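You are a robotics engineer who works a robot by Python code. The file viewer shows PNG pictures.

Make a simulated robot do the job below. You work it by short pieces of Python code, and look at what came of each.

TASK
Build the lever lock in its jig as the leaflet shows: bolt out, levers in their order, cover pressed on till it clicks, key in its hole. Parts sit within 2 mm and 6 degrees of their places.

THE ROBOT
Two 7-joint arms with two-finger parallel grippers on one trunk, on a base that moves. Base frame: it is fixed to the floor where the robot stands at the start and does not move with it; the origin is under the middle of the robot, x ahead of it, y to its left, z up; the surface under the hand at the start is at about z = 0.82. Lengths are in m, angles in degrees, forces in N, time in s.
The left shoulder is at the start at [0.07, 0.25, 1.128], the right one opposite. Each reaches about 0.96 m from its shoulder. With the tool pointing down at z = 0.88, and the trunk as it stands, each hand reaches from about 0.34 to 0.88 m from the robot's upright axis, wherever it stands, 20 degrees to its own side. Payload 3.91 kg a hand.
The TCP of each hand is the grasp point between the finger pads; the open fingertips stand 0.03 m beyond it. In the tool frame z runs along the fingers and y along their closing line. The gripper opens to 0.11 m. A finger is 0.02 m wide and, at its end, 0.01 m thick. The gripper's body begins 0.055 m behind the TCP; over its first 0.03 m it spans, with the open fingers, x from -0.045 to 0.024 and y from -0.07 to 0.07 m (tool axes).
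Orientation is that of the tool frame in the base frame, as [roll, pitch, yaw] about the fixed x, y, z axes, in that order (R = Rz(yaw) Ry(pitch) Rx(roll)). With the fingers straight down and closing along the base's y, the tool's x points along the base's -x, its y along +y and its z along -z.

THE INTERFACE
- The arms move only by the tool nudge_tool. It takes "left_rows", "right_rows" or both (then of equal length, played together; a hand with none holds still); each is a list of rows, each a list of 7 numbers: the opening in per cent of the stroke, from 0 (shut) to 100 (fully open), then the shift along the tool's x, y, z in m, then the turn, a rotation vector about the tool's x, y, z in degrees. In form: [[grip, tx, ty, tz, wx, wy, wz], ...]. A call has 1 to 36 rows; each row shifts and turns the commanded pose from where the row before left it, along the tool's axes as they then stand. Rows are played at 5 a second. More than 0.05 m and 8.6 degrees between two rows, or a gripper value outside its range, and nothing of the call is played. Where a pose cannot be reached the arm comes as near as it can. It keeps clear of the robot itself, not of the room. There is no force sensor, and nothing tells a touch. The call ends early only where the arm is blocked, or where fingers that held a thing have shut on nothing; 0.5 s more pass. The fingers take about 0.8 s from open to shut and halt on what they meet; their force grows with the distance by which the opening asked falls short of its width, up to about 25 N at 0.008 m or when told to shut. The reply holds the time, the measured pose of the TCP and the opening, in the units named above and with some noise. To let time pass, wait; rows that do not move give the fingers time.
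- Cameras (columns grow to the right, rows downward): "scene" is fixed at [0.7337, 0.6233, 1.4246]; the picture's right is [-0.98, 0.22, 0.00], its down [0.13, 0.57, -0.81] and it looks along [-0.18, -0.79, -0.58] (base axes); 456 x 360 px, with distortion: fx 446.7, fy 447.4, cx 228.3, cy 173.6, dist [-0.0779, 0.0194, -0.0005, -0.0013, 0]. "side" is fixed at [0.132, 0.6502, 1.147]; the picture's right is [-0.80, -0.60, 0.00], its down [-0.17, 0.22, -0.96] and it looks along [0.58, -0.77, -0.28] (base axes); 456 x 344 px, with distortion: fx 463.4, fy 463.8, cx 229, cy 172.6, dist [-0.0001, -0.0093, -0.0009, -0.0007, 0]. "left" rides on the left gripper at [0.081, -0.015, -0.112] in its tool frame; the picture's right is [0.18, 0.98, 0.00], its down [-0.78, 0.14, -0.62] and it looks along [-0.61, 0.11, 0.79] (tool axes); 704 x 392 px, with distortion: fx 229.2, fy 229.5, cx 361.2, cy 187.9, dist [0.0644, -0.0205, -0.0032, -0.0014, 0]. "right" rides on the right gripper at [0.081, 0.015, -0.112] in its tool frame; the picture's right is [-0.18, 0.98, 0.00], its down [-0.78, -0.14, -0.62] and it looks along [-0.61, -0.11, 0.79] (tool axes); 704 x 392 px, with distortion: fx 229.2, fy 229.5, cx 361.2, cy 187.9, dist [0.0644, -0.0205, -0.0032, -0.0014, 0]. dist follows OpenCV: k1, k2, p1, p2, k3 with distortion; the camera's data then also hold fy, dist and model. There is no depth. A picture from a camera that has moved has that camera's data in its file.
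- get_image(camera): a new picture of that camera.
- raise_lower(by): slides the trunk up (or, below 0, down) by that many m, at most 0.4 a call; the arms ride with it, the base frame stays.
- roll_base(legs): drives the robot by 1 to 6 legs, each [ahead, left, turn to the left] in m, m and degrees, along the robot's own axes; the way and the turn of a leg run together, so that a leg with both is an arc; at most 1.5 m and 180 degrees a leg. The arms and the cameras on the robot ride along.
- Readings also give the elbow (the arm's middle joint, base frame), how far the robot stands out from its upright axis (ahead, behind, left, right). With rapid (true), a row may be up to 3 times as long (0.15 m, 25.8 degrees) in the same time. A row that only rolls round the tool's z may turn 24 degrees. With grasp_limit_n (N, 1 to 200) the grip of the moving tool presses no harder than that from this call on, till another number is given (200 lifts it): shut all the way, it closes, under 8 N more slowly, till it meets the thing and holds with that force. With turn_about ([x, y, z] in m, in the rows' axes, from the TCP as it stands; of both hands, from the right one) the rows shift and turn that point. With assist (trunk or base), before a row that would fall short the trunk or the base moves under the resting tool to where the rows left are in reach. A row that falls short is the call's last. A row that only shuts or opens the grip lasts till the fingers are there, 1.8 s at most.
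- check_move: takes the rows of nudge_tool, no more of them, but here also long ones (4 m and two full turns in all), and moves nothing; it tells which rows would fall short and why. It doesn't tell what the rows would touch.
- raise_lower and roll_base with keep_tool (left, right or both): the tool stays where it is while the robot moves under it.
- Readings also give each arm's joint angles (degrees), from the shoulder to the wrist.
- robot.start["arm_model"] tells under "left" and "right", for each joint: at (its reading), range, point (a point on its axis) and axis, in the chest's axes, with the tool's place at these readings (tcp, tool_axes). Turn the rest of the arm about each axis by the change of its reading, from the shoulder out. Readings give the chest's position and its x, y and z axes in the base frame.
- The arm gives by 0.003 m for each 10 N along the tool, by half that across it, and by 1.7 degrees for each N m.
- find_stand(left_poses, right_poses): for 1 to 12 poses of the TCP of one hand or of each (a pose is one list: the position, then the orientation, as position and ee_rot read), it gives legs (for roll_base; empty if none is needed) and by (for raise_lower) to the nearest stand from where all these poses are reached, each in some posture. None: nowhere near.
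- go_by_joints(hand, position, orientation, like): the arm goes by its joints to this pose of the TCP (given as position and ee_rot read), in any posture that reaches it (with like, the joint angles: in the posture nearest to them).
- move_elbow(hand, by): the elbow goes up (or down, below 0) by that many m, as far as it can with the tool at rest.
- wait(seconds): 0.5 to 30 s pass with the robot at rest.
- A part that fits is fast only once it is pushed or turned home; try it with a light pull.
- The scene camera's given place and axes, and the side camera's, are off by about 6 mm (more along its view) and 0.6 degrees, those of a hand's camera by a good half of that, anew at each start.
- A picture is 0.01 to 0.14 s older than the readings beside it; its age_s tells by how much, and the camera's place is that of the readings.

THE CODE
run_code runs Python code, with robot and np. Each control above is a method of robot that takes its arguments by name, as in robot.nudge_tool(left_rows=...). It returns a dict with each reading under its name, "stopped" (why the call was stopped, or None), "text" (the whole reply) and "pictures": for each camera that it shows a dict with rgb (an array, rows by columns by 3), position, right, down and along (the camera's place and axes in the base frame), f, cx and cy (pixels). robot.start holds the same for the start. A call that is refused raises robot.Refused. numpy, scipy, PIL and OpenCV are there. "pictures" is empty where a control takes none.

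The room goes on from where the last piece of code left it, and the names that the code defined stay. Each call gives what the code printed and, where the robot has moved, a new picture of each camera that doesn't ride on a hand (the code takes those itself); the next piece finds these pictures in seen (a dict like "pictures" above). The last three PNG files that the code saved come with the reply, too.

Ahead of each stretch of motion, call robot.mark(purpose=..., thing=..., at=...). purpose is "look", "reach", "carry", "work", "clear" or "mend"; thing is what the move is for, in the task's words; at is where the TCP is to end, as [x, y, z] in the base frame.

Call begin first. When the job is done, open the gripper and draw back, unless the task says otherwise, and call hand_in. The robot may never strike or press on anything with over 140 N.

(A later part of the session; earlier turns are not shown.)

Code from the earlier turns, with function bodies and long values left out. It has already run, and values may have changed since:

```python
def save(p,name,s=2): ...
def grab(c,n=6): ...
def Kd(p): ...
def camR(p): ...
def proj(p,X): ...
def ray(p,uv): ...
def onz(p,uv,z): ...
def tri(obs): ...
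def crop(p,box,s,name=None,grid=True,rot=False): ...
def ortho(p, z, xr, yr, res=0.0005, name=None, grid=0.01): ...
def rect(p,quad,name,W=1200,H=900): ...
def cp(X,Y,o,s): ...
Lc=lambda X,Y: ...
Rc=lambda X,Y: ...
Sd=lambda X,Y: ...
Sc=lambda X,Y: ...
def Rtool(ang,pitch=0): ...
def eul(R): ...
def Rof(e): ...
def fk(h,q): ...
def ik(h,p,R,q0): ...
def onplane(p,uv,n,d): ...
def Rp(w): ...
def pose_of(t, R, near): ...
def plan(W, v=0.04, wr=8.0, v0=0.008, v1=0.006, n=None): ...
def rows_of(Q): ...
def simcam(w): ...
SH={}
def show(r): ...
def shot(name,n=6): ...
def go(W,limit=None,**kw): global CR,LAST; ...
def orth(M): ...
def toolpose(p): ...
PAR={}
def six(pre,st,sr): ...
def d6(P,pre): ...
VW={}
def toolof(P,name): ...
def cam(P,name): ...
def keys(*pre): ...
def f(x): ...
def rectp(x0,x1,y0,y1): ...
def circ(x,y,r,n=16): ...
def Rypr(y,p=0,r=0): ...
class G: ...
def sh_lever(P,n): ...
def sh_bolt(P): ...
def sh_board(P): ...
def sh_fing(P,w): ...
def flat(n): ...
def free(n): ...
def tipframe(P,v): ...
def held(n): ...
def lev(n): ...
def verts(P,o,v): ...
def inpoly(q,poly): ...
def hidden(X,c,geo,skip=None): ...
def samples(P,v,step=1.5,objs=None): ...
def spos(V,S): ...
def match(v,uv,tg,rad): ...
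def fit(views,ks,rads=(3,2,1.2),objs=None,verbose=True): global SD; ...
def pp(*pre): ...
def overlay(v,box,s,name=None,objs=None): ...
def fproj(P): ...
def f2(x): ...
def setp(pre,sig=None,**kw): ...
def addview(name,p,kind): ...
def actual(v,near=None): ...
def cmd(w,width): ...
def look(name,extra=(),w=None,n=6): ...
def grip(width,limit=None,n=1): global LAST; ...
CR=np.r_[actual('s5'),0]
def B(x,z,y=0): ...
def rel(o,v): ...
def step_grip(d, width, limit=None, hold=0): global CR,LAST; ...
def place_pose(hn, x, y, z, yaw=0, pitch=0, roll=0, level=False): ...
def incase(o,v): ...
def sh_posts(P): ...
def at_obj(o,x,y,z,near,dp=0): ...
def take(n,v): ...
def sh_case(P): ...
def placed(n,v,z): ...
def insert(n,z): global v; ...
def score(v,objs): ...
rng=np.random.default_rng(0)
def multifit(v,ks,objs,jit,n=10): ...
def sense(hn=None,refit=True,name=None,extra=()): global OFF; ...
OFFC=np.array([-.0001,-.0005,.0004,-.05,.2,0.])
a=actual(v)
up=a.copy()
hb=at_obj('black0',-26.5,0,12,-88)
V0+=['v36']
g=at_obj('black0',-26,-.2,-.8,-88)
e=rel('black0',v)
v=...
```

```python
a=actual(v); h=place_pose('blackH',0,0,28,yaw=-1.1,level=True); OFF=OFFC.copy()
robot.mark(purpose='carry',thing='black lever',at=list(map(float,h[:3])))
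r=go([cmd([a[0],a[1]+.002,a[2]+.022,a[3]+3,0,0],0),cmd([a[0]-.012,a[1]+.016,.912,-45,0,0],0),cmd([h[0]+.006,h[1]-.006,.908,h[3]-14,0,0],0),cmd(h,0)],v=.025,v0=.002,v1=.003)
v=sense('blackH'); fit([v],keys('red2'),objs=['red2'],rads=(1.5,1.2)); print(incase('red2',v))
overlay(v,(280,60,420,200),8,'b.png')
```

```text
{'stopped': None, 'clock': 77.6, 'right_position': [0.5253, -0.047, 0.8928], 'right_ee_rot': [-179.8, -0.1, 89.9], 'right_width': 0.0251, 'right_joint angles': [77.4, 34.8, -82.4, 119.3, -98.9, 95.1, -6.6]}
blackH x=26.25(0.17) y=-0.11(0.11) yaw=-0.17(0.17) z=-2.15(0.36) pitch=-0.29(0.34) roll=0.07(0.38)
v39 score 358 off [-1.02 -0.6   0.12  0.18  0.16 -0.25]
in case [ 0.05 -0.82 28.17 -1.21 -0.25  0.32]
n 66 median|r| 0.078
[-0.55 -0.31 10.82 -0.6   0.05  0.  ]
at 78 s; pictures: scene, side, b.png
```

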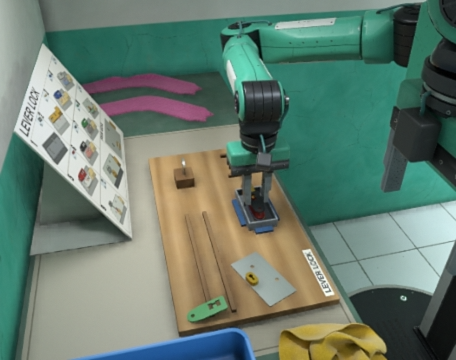

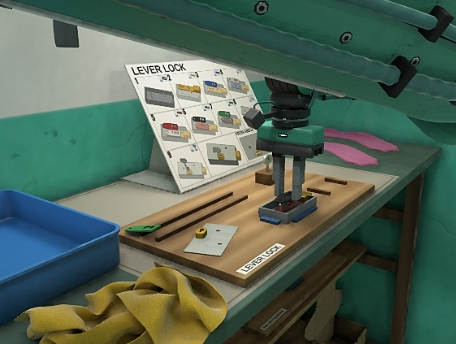

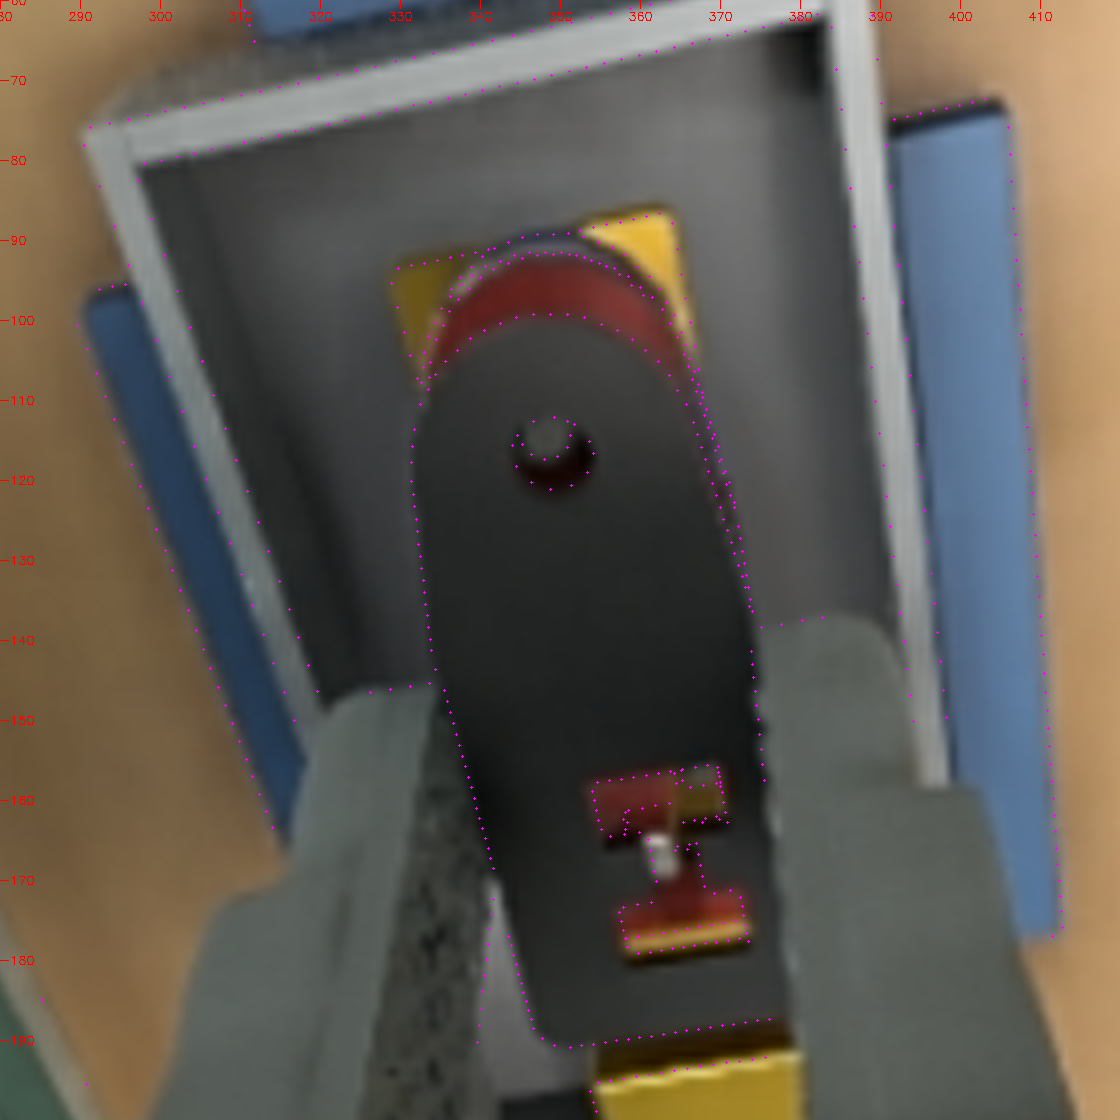

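```python
insert('black',12.7)
```

```text
{'stopped': None, 'clock': 78.8, 'right_position': [0.5256, -0.0477, 0.8858], 'right_ee_rot': [179.8, 0.0, 89.8], 'right_width': 0.0251, 'right_joint angles': [76.8, 34.9, -83.0, 119.5, -100.1, 94.6, -6.5]}
blackH x=26.11(0.24) y=-0.04(0.15) yaw=-0.12(0.21) z=-2.44(0.59) pitch=-0.38(0.51) roll=-0.04(0.38)
v40 score 367 off [-1.03 -0.21 -0.28  0.28  0.3  -0.15]
in case [-0.53 -0.16 20.54 -1.15 -0.53 -0.15]
{'stopped': None, 'clock': 79.9, 'right_position': [0.5258, -0.0478, 0.8786], 'right_ee_rot': [179.8, -0.2, 90.9], 'right_width': 0.0251, 'right_joint angles': [76.1, 35.0, -83.5, 119.4, -101.1, 93.8, -7.7]}
blackH x=26.31(0.22) y=-0.29(0.14) yaw=-0.49(0.20) z=-2.21(0.59) pitch=-0.33(0.43) roll=0.07(0.38)
v41 score 364 off [-0.35 -0.45  0.29 -0.01  0.07  0.02]
in case [ 0.36  0.4  12.97 -0.58 -0.1  -0.1 ]
at 80 s; pictures: scene, side, a.png, b.png
```

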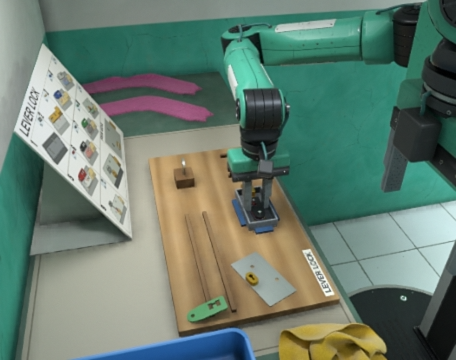

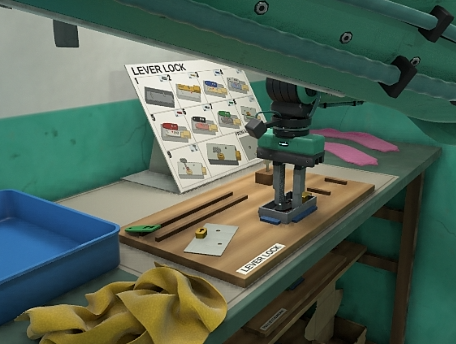

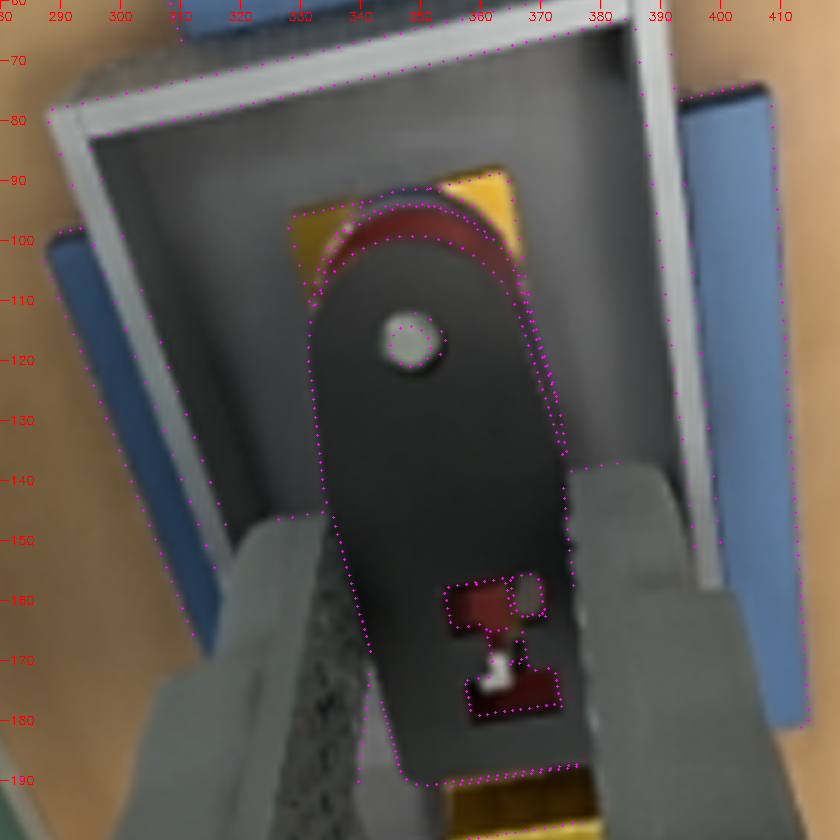

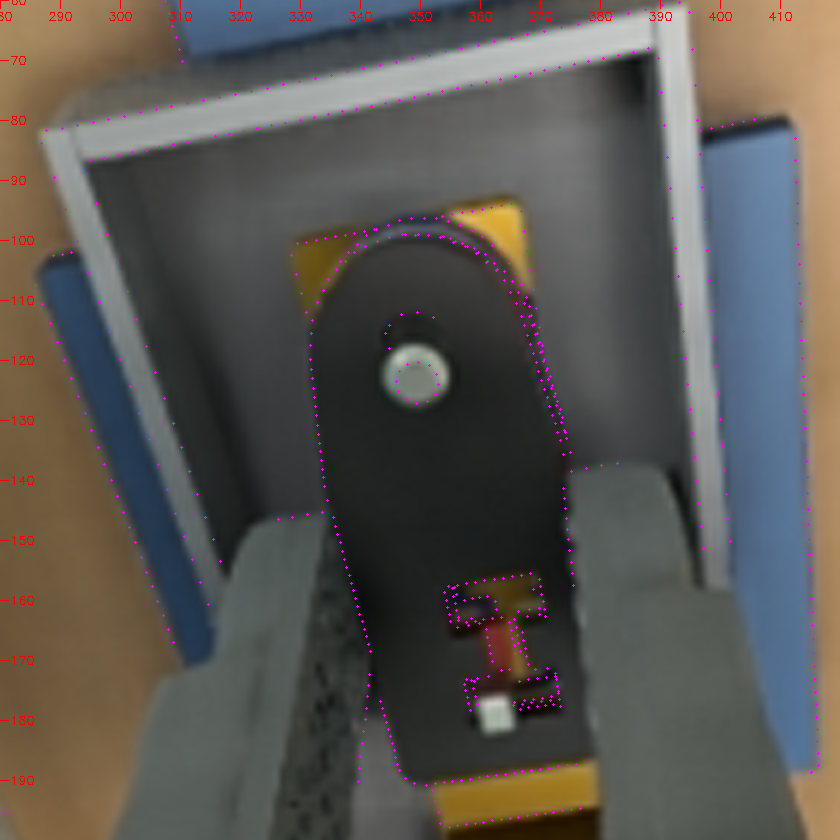

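```python
X,e=tri([(cam(PAR,'scene0'),(244,330)),(cam(PAR,'side0'),(118,226)),(cam(PAR,'l2'),(298,149))]); print(X,e)
print(onz(cam(PAR,'l2'),[(294,160),(295,220)],X[2]))
VW['v24']['objs'].append('green0'); VW['v17']['objs']=[o for o in VW['v17']['objs']]
vs=['s0','s1','l0','l1','scene0','side0','v16','v24']
VW['v25']['objs']=VW['v25']['objs']
x0={k:PAR[k] for k in keys('green0')}; res=[]
for i in range(10):
    PAR.update({k:x0[k]+rng.normal()*(1.0 if i else 0) for k in x0}); fit(vs,list(x0),objs=['green0'],verbose=False)
    res.append((sum(score(k,['green0']) for k in vs),{k:PAR[k] for k in x0})); print(round(res[-1][0]),np.round(list(res[-1][1].values()),2))
PAR.update(max(res,key=lambda r:r[0])[1])
overlay('v24',(0,50,200,200),5,'a.png'); overlay('v16',(560,20,704,130),7,'b.png')
a=actual(v); up=a.copy(); up[2]+=.02
hb=at_obj('green0',-26,0,16,0); hb[5]=0; print(hb)
Wp=[np.r_[CR[:2],up[2],CR[3:6],.0293],cmd([a[0]+.025,a[1]+.04,.92,70,-3,0],.0293),cmd([hb[0]-.005,hb[1]-.025,.915,15,-13,0],.036),cmd(hb,.036)]
Q=plan([CR]+Wp,v0=.005,v=.03); print(len(Q),robot.check_move(right_rows=rows_of(Q))['text'])
```

```text
[0.6264  0.25415 0.88143] [0.8, 0.9, 1.5]
[[0.65044 0.24704 0.88143]
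 [0.81897 0.25013 0.88143]]
312 [690.31 179.   835.37   6.87 -14.7    1.24]
291 [690.39 179.33 834.83   8.63 -13.6    2.69]
322 [690.5  179.44 834.76   7.38 -12.9    1.48]
301 [690.4  179.19 835.2    7.18 -14.93   0.26]
344 [690.85 179.81 836.8    7.67 -12.92   2.45]
311 [690.3  178.98 835.27   6.85 -14.8    1.33]
311 [690.25 178.89 835.5    6.7  -14.63   1.23]
346 [690.88 179.72 836.81   7.7  -12.89   2.1 ]
293 [690.36 179.28 834.97   6.16 -14.87   2.32]
287 [690.35 179.89 835.08   7.36 -13.33  -2.5 ]
[  0.67659   0.17601   0.88927   7.70083 -12.89318   0.     ]
17 every row is in reach
at 80 s; pictures: scene, side, a.png, b.png
```

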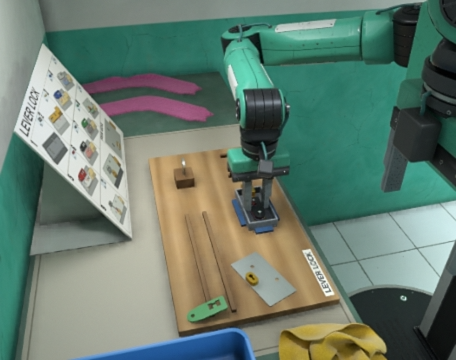

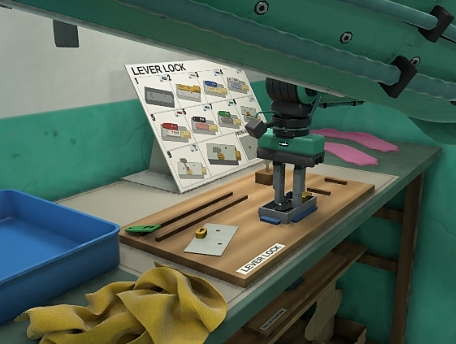

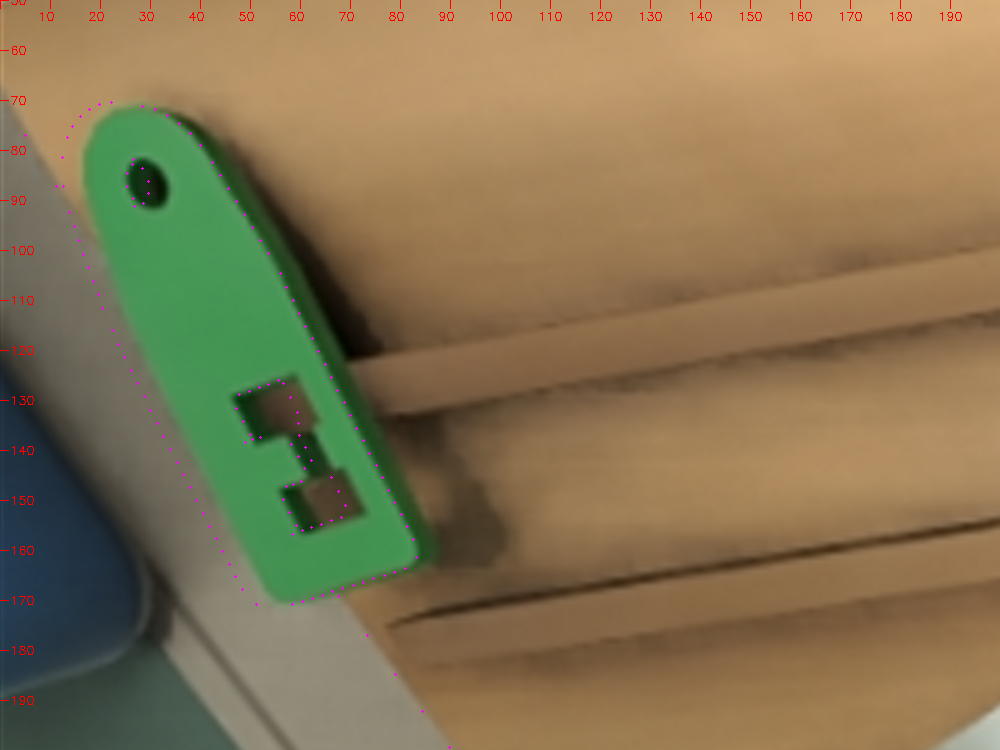

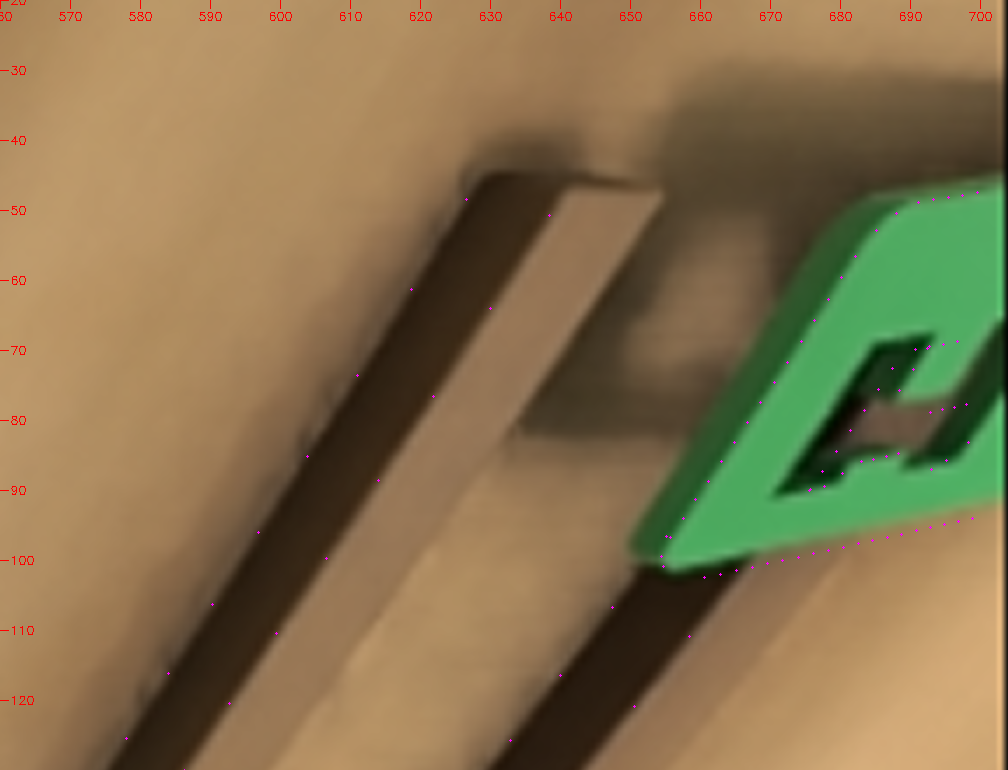

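```python
_sl=sh_lever
def sh_lever(P,n):
    (l,a_,b_,m),=_sl(P,n); return [(l,a_,b_,0.97 if n=='green' else m)]
setp('green0',3,x=690.5,y=179,z=834.6,yaw=7.4,pitch=-13.4,roll=1.7)
fit(vs,keys('green0'),objs=['green0'],rads=(2.5,2,1.5,1.2)); pp('green0'); print(sum(score(k,['green0']) for k in vs))
hb=at_obj('green0',-26,0,14,0); print(hb)
robot.mark(purpose='clear',thing='black lever',at=list(map(float,up[:3])))
grip(.0293); placed('black',v,13.2)
OFF=np.array([-.0005,.0005,0.0002,-.0,.0,0.1])
robot.mark(purpose='reach',thing='green lever',at=list(map(float,hb[:3])))
r=go([np.r_[CR[:2],up[2],CR[3:6],.0293],cmd([a[0]+.025,a[1]+.04,.92,70,-3,0],.0293),cmd([hb[0]-.005,hb[1]-.025,.915,15,-12,1],.036),cmd(hb,.036)],v0=.005,v=.03)
v=sense(); print(rel('green0',v)); save(SH[v],'a.png'); overlay(v,(240,40,460,220),6,'b.png'); overlay('v24',(0,50,200,200),4,'c.png')
```

```text
n 680 median|r| 0.144
green0 x=690.50(0.05) y=179.59(0.10) z=834.91(0.07) yaw=7.61(0.15) pitch=-12.93(0.08) roll=1.55(0.18)
495.7909495308075
[  0.67573   0.17637   0.88545   7.61258 -12.93046   1.54738]
{'stopped': None, 'clock': 80.5, 'right_position': [0.5254, -0.0477, 0.8781], 'right_ee_rot': [179.9, -0.1, 90.9], 'right_width': 0.0296, 'right_joint angles': [76.0, 34.9, -83.6, 119.4, -101.1, 93.9, -7.5]}
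{'stopped': None, 'clock': 84.7, 'right_position': [0.6745, 0.1771, 0.8869], 'right_ee_rot': [-178.5, 12.9, 7.7], 'right_width': 0.0362, 'right_joint angles': [81.1, -6.0, -83.3, 56.4, -90.3, 97.6, 54.9]}
v42 score 283 off [ 0.37  0.8   1.29 -0.11  0.02  0.2 ]
[-26.64  -0.28  14.65   0.11  -0.02  -0.12]
at 85 s; pictures: scene, side, a.png, b.png, c.png
```

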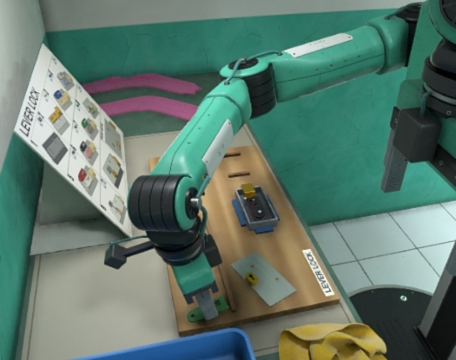

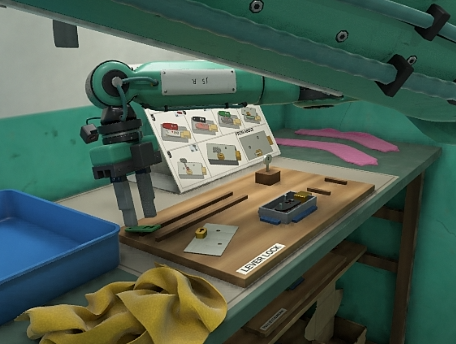

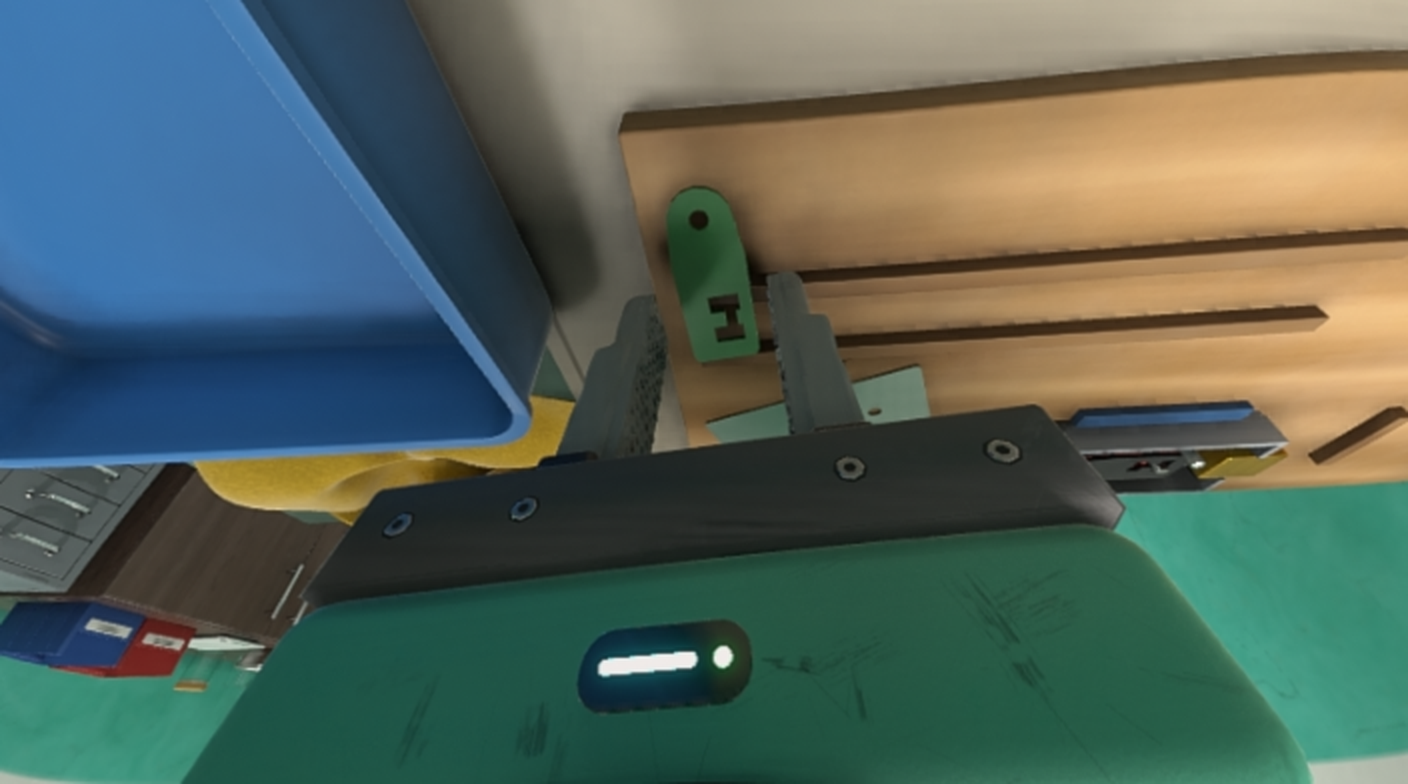

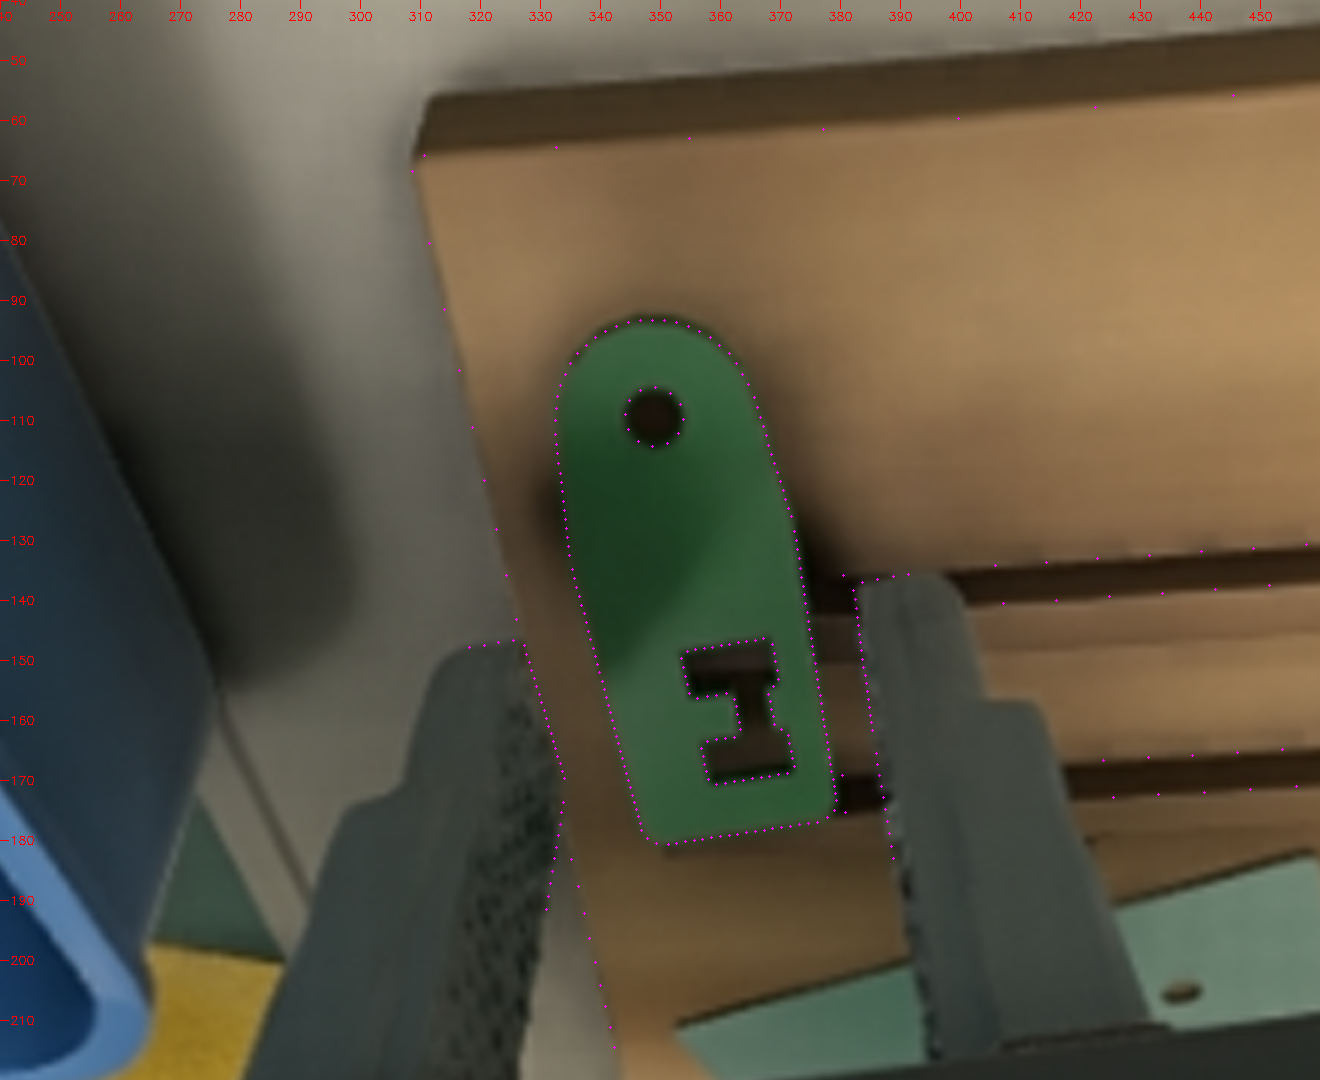

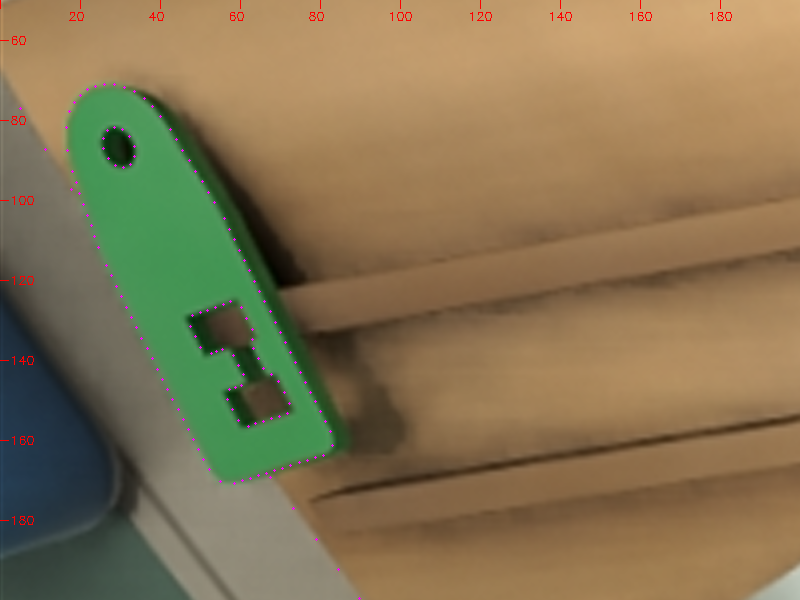

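```python
V0+=['v42']
fit(V0,list(PAR),rads=(1.5,1.2)); pp('he','z','green0','L'); print(rel('green0',v)); OFF=CR[:6]-actual(v)
g=at_obj('green0',-26,-.2,-.7,0)
robot.mark(purpose='reach',thing='green lever',at=list(map(float,g[:3])))
r=go([cmd(g,.0325)],v=.006,v0=.004,v1=.0015)
v=sense(); e=rel('green0',v); print(e); overlay(v,(280,60,420,200),7,'b.png')
```

```text
n 17365 median|r| 0.093
he x=-4.31(0.12) y=1.41(0.10) z=4.21(0.15) a=-0.10(0.03) b=-0.20(0.04) c=-0.18(0.04)
z b=832.38(0.18)
green0 x=690.45(0.27) y=180.22(0.28) z=835.08(0.21) yaw=7.70(0.13) pitch=-12.84(0.10) roll=1.47(0.18)
L r=10.98(0.04) e=-0.95(0.06) k=14.43(0.25) w=13.07(0.02) l=56.02(0.06) h=3.25(0.03) g0=28.09(0.05) g1=34.79(0.06) g2=41.07(0.06) g3=47.76(0.06) ga=8.37(0.03) gb=-2.89(0.03) gw=2.15(0.02) t=2.36(0.04)
[-26.67  -0.26  14.85  -0.06  -0.09  -0.  ]
{'stopped': None, 'clock': 85.8, 'right_position': [0.6734, 0.1775, 0.8736], 'right_ee_rot': [-178.7, 13.1, 7.7], 'right_width': 0.0331, 'right_joint angles': [80.2, -5.8, -83.9, 56.5, -90.8, 96.7, 54.8]}
v43 score 291 off [-0.27  1.12  0.95  0.06  0.21  0.27]
[-25.54  -1.23   1.34  -0.1   -0.21  -0.05]
at 86 s; pictures: scene, side, b.png
```

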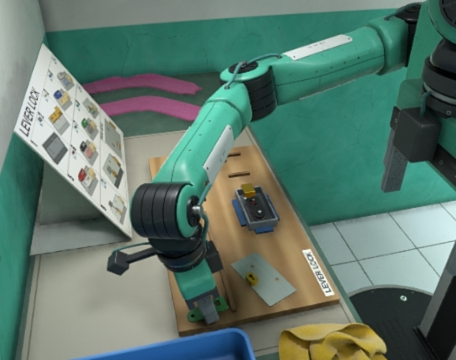

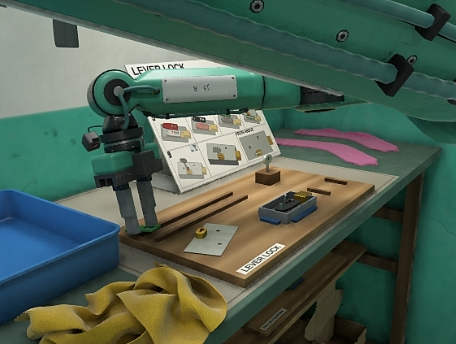

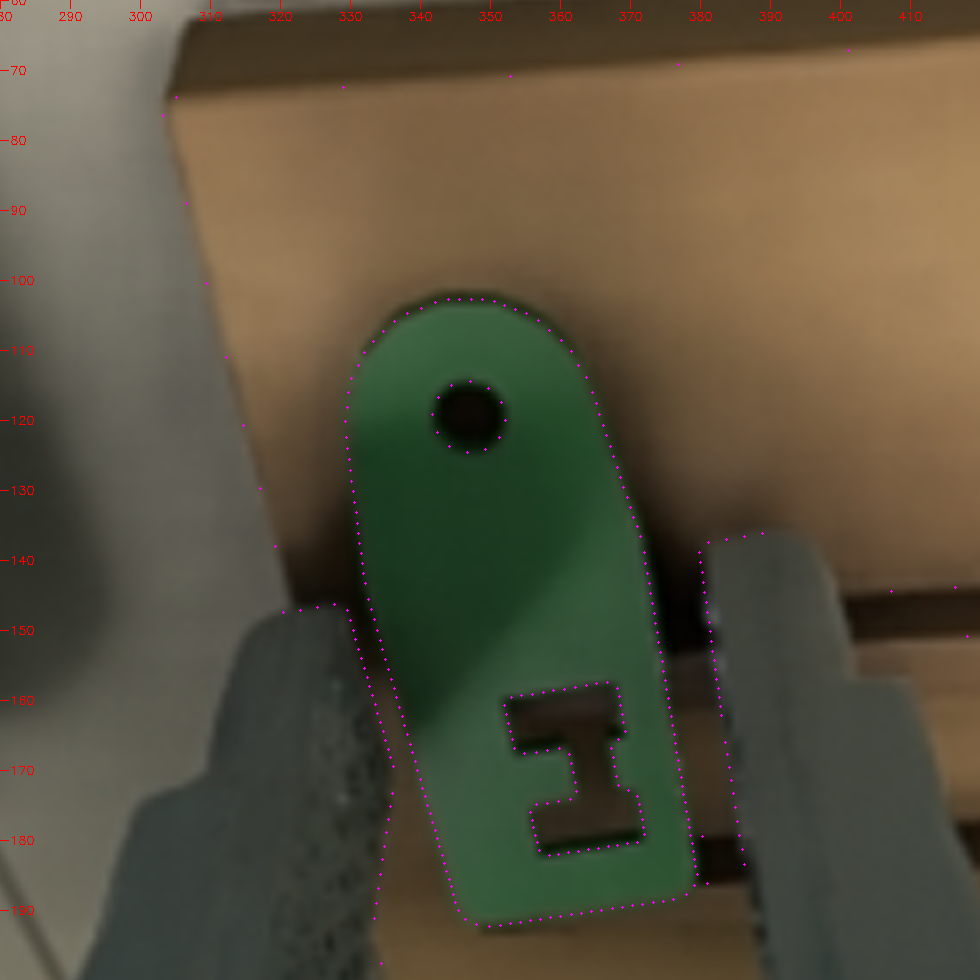

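```python
r=step_grip([0,.0005,0,0,0,0],0,hold=1); take('green',v); setp('greenH',1.5,pitch=PAR['greenH.pitch'])
v=sense('greenH'); overlay(v,(280,60,420,200),6,'a.png')
if .0245<r['right_width']<.027 and abs(PAR['greenH.pitch'])<1.5:
    a=actual(v); h=place_pose('greenH',0,0,28,yaw=-1.1,level=True); OFF=np.array([-.0005,-.0006,.0004,0,.2,-.05])
    robot.mark(purpose='carry',thing='green lever',at=list(map(float,h[:3])))
    r=go([cmd([a[0]+.002,a[1]-.002,a[2]+.018,a[3]+1,-12.5,1.3],0),cmd([a[0]-.04,a[1]-.06,.915,30,-8,.7],0),cmd([h[0]+.015,h[1]+.022,.908,h[3]-10,-.5,0],0),cmd(h,0)],v=.025,v0=.002,v1=.003)
    v=sense('greenH'); fit([v],keys('black2'),objs=['black2'],rads=(1.5,1.2)); print(incase('black2',v))
    overlay(v,(280,60,420,200),8,'b.png')
```

```text
{'stopped': None, 'clock': 86.7, 'right_position': [0.6734, 0.1775, 0.8738], 'right_ee_rot': [-178.3, 13.1, 7.8], 'right_width': 0.0257, 'right_joint angles': [80.1, -5.6, -83.7, 56.8, -90.7, 96.5, 54.8]}
greenH x=25.26(0.16) y=-0.18(0.11) yaw=-0.18(0.19) z=-1.31(0.37) pitch=0.50(0.33) roll=-0.03(0.39)
v44 score 159 off [-0.11  1.37  1.06 -0.05  0.19 -0.16]
in case [ 197.81 -167.67    2.57  -83.34  -12.54    1.74]
{'stopped': None, 'clock': 90.7, 'right_position': [0.5245, -0.0473, 0.8939], 'right_ee_rot': [-179.8, 0.0, 89.7], 'right_width': 0.0257, 'right_joint angles': [80.3, 34.9, -86.0, 119.5, -97.7, 92.4, -5.7]}
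greenH x=25.83(0.14) y=-0.32(0.08) yaw=-0.20(0.15) z=-1.06(0.35) pitch=-0.36(0.29) roll=-0.12(0.38)
v45 score 385 off [ 0.02 -0.12 -0.02  0.32  0.33 -0.31]
in case [ 0.02  0.37 28.61 -1.43 -0.5   0.14]
n 63 median|r| 0.167
[ 0.   -0.23 12.94 -0.82  0.05 -0.  ]
at 91 s; pictures: scene, side, a.png, b.png
```

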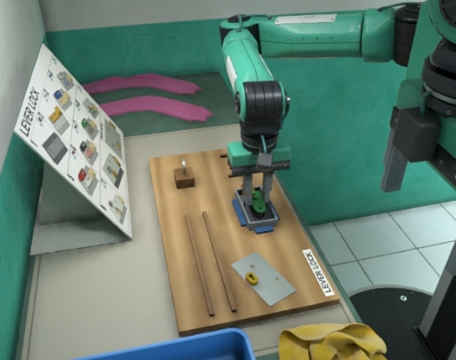

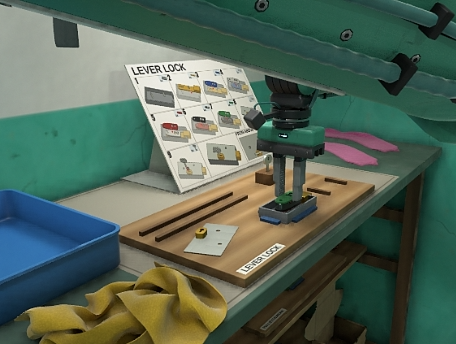

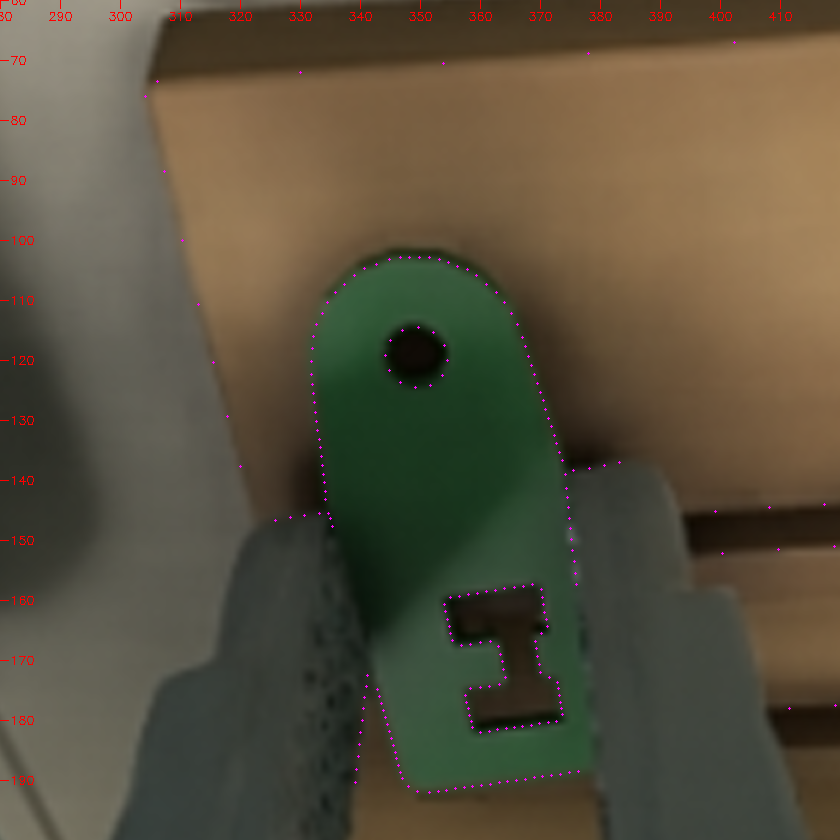

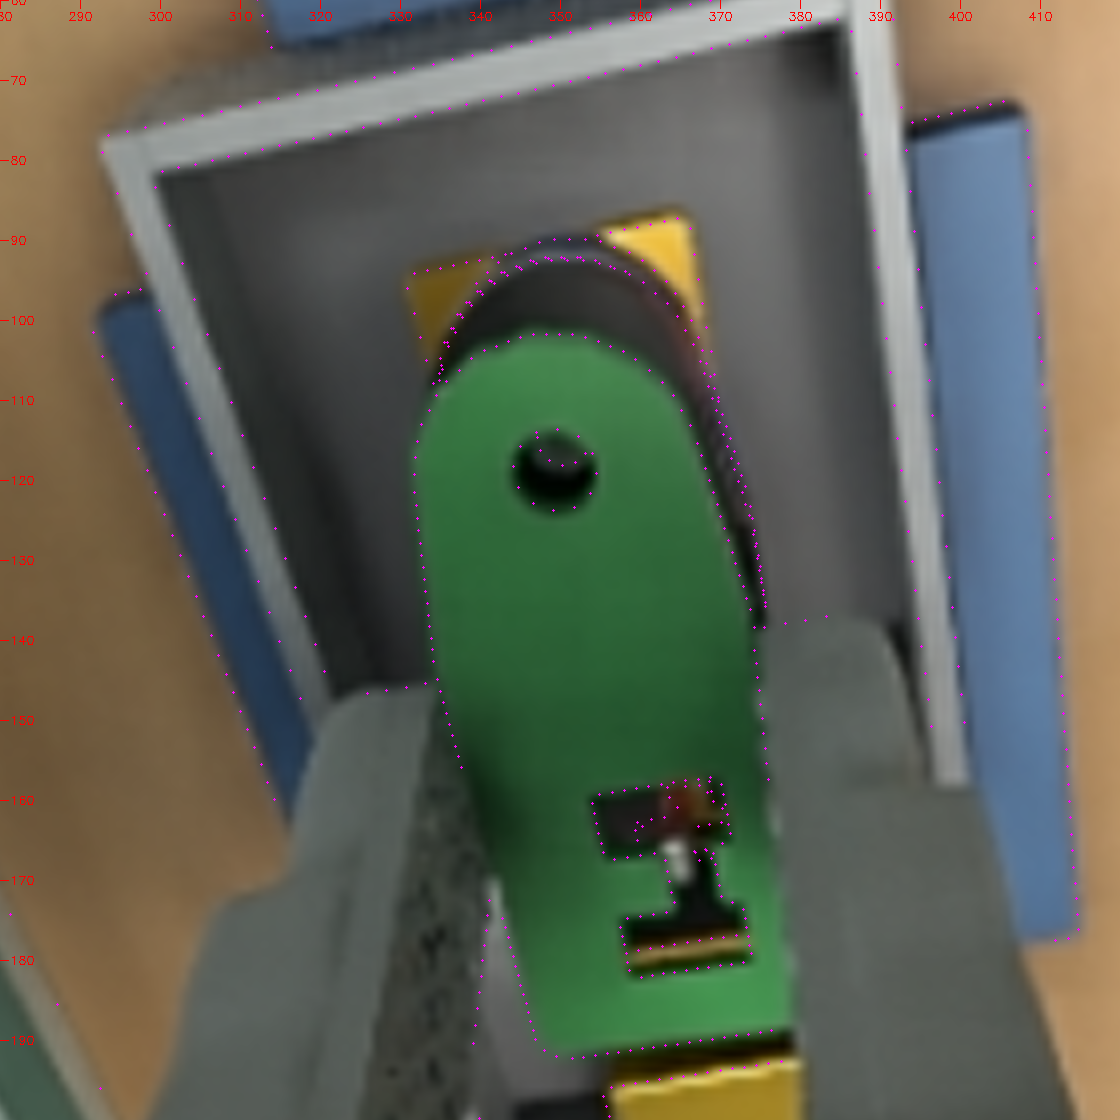

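```python
insert('green',15.5)
```

```text
{'stopped': None, 'clock': 91.8, 'right_position': [0.5244, -0.0468, 0.8866], 'right_ee_rot': [179.8, -0.5, 90.3], 'right_width': 0.0257, 'right_joint angles': [79.6, 35.2, -86.4, 119.5, -99.1, 91.5, -6.5]}
greenH x=25.71(0.20) y=-0.15(0.09) yaw=0.17(0.16) z=-1.53(0.53) pitch=-1.58(0.43) roll=0.02(0.39)
v46 score 385 off [-0.37  0.14 -0.61  0.13 -0.03 -0.05]
in case [-0.09 -0.21 20.79 -0.55 -1.22 -0.24]
at 92 s; pictures: scene, side, a.png
```

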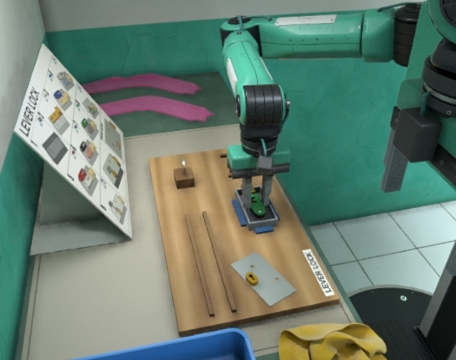

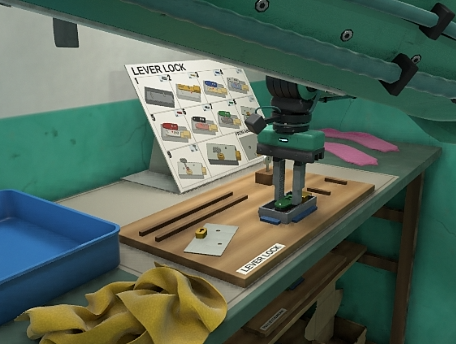

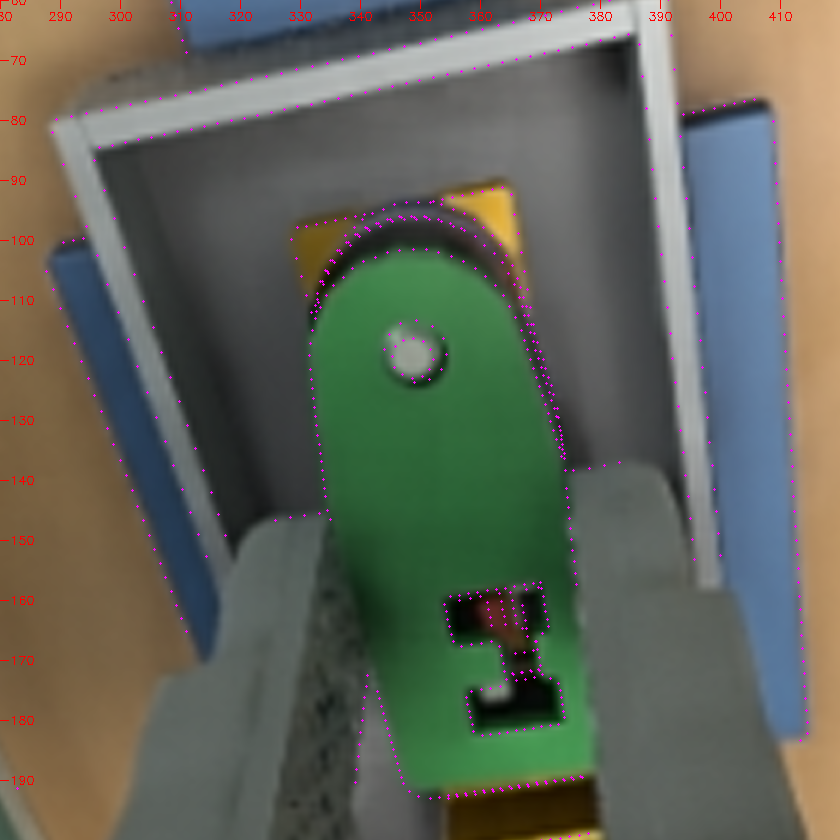

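```python
setp('greenH',.4,z=-1.2,pitch=-.4); fit([v],keys('greenH'),objs=['greenH'],rads=(1.5,1.2)); e=incase('greenH',v); print(e)
go([cmd(place_pose('greenH',e[0]*.5,e[1]*.3,16.0,yaw=-.7,level=True),0)],v=.003,v0=.002,v1=.0015)
v=sense('greenH'); overlay(v,(280,60,420,200),6,'b.png')
# cover model from the pictures so far
ortho(cam(PAR,'v16'),(PAR['z.b']+1.8)/1000,(0.50,0.63),(0.05,0.20),0.00015,'a.png',0.01)
crop(SH['v16'],(480,110,550,180),12,'c.png')
```

```text
n 166 median|r| 0.188
[ 0.05 -0.28 21.24 -0.69 -0.4  -0.31]
{'stopped': None, 'clock': 92.6, 'right_position': [0.5251, -0.0472, 0.8801], 'right_ee_rot': [179.7, 0.1, 90.1], 'right_width': 0.0257, 'right_joint angles': [79.3, 34.9, -86.9, 119.3, -99.5, 91.7, -6.3]}
greenH x=25.57(0.14) y=-0.20(0.09) yaw=-0.15(0.16) z=-1.27(0.32) pitch=-0.27(0.25) roll=-0.11(0.39)
v47 score 377 off [-0.24 -0.01 -1.12  0.22  0.19  0.08]
in case [-0.24 -0.05 16.22 -0.96 -0.5  -0.24]
at 93 s; pictures: scene, side, b.png, a.png, c.png
```

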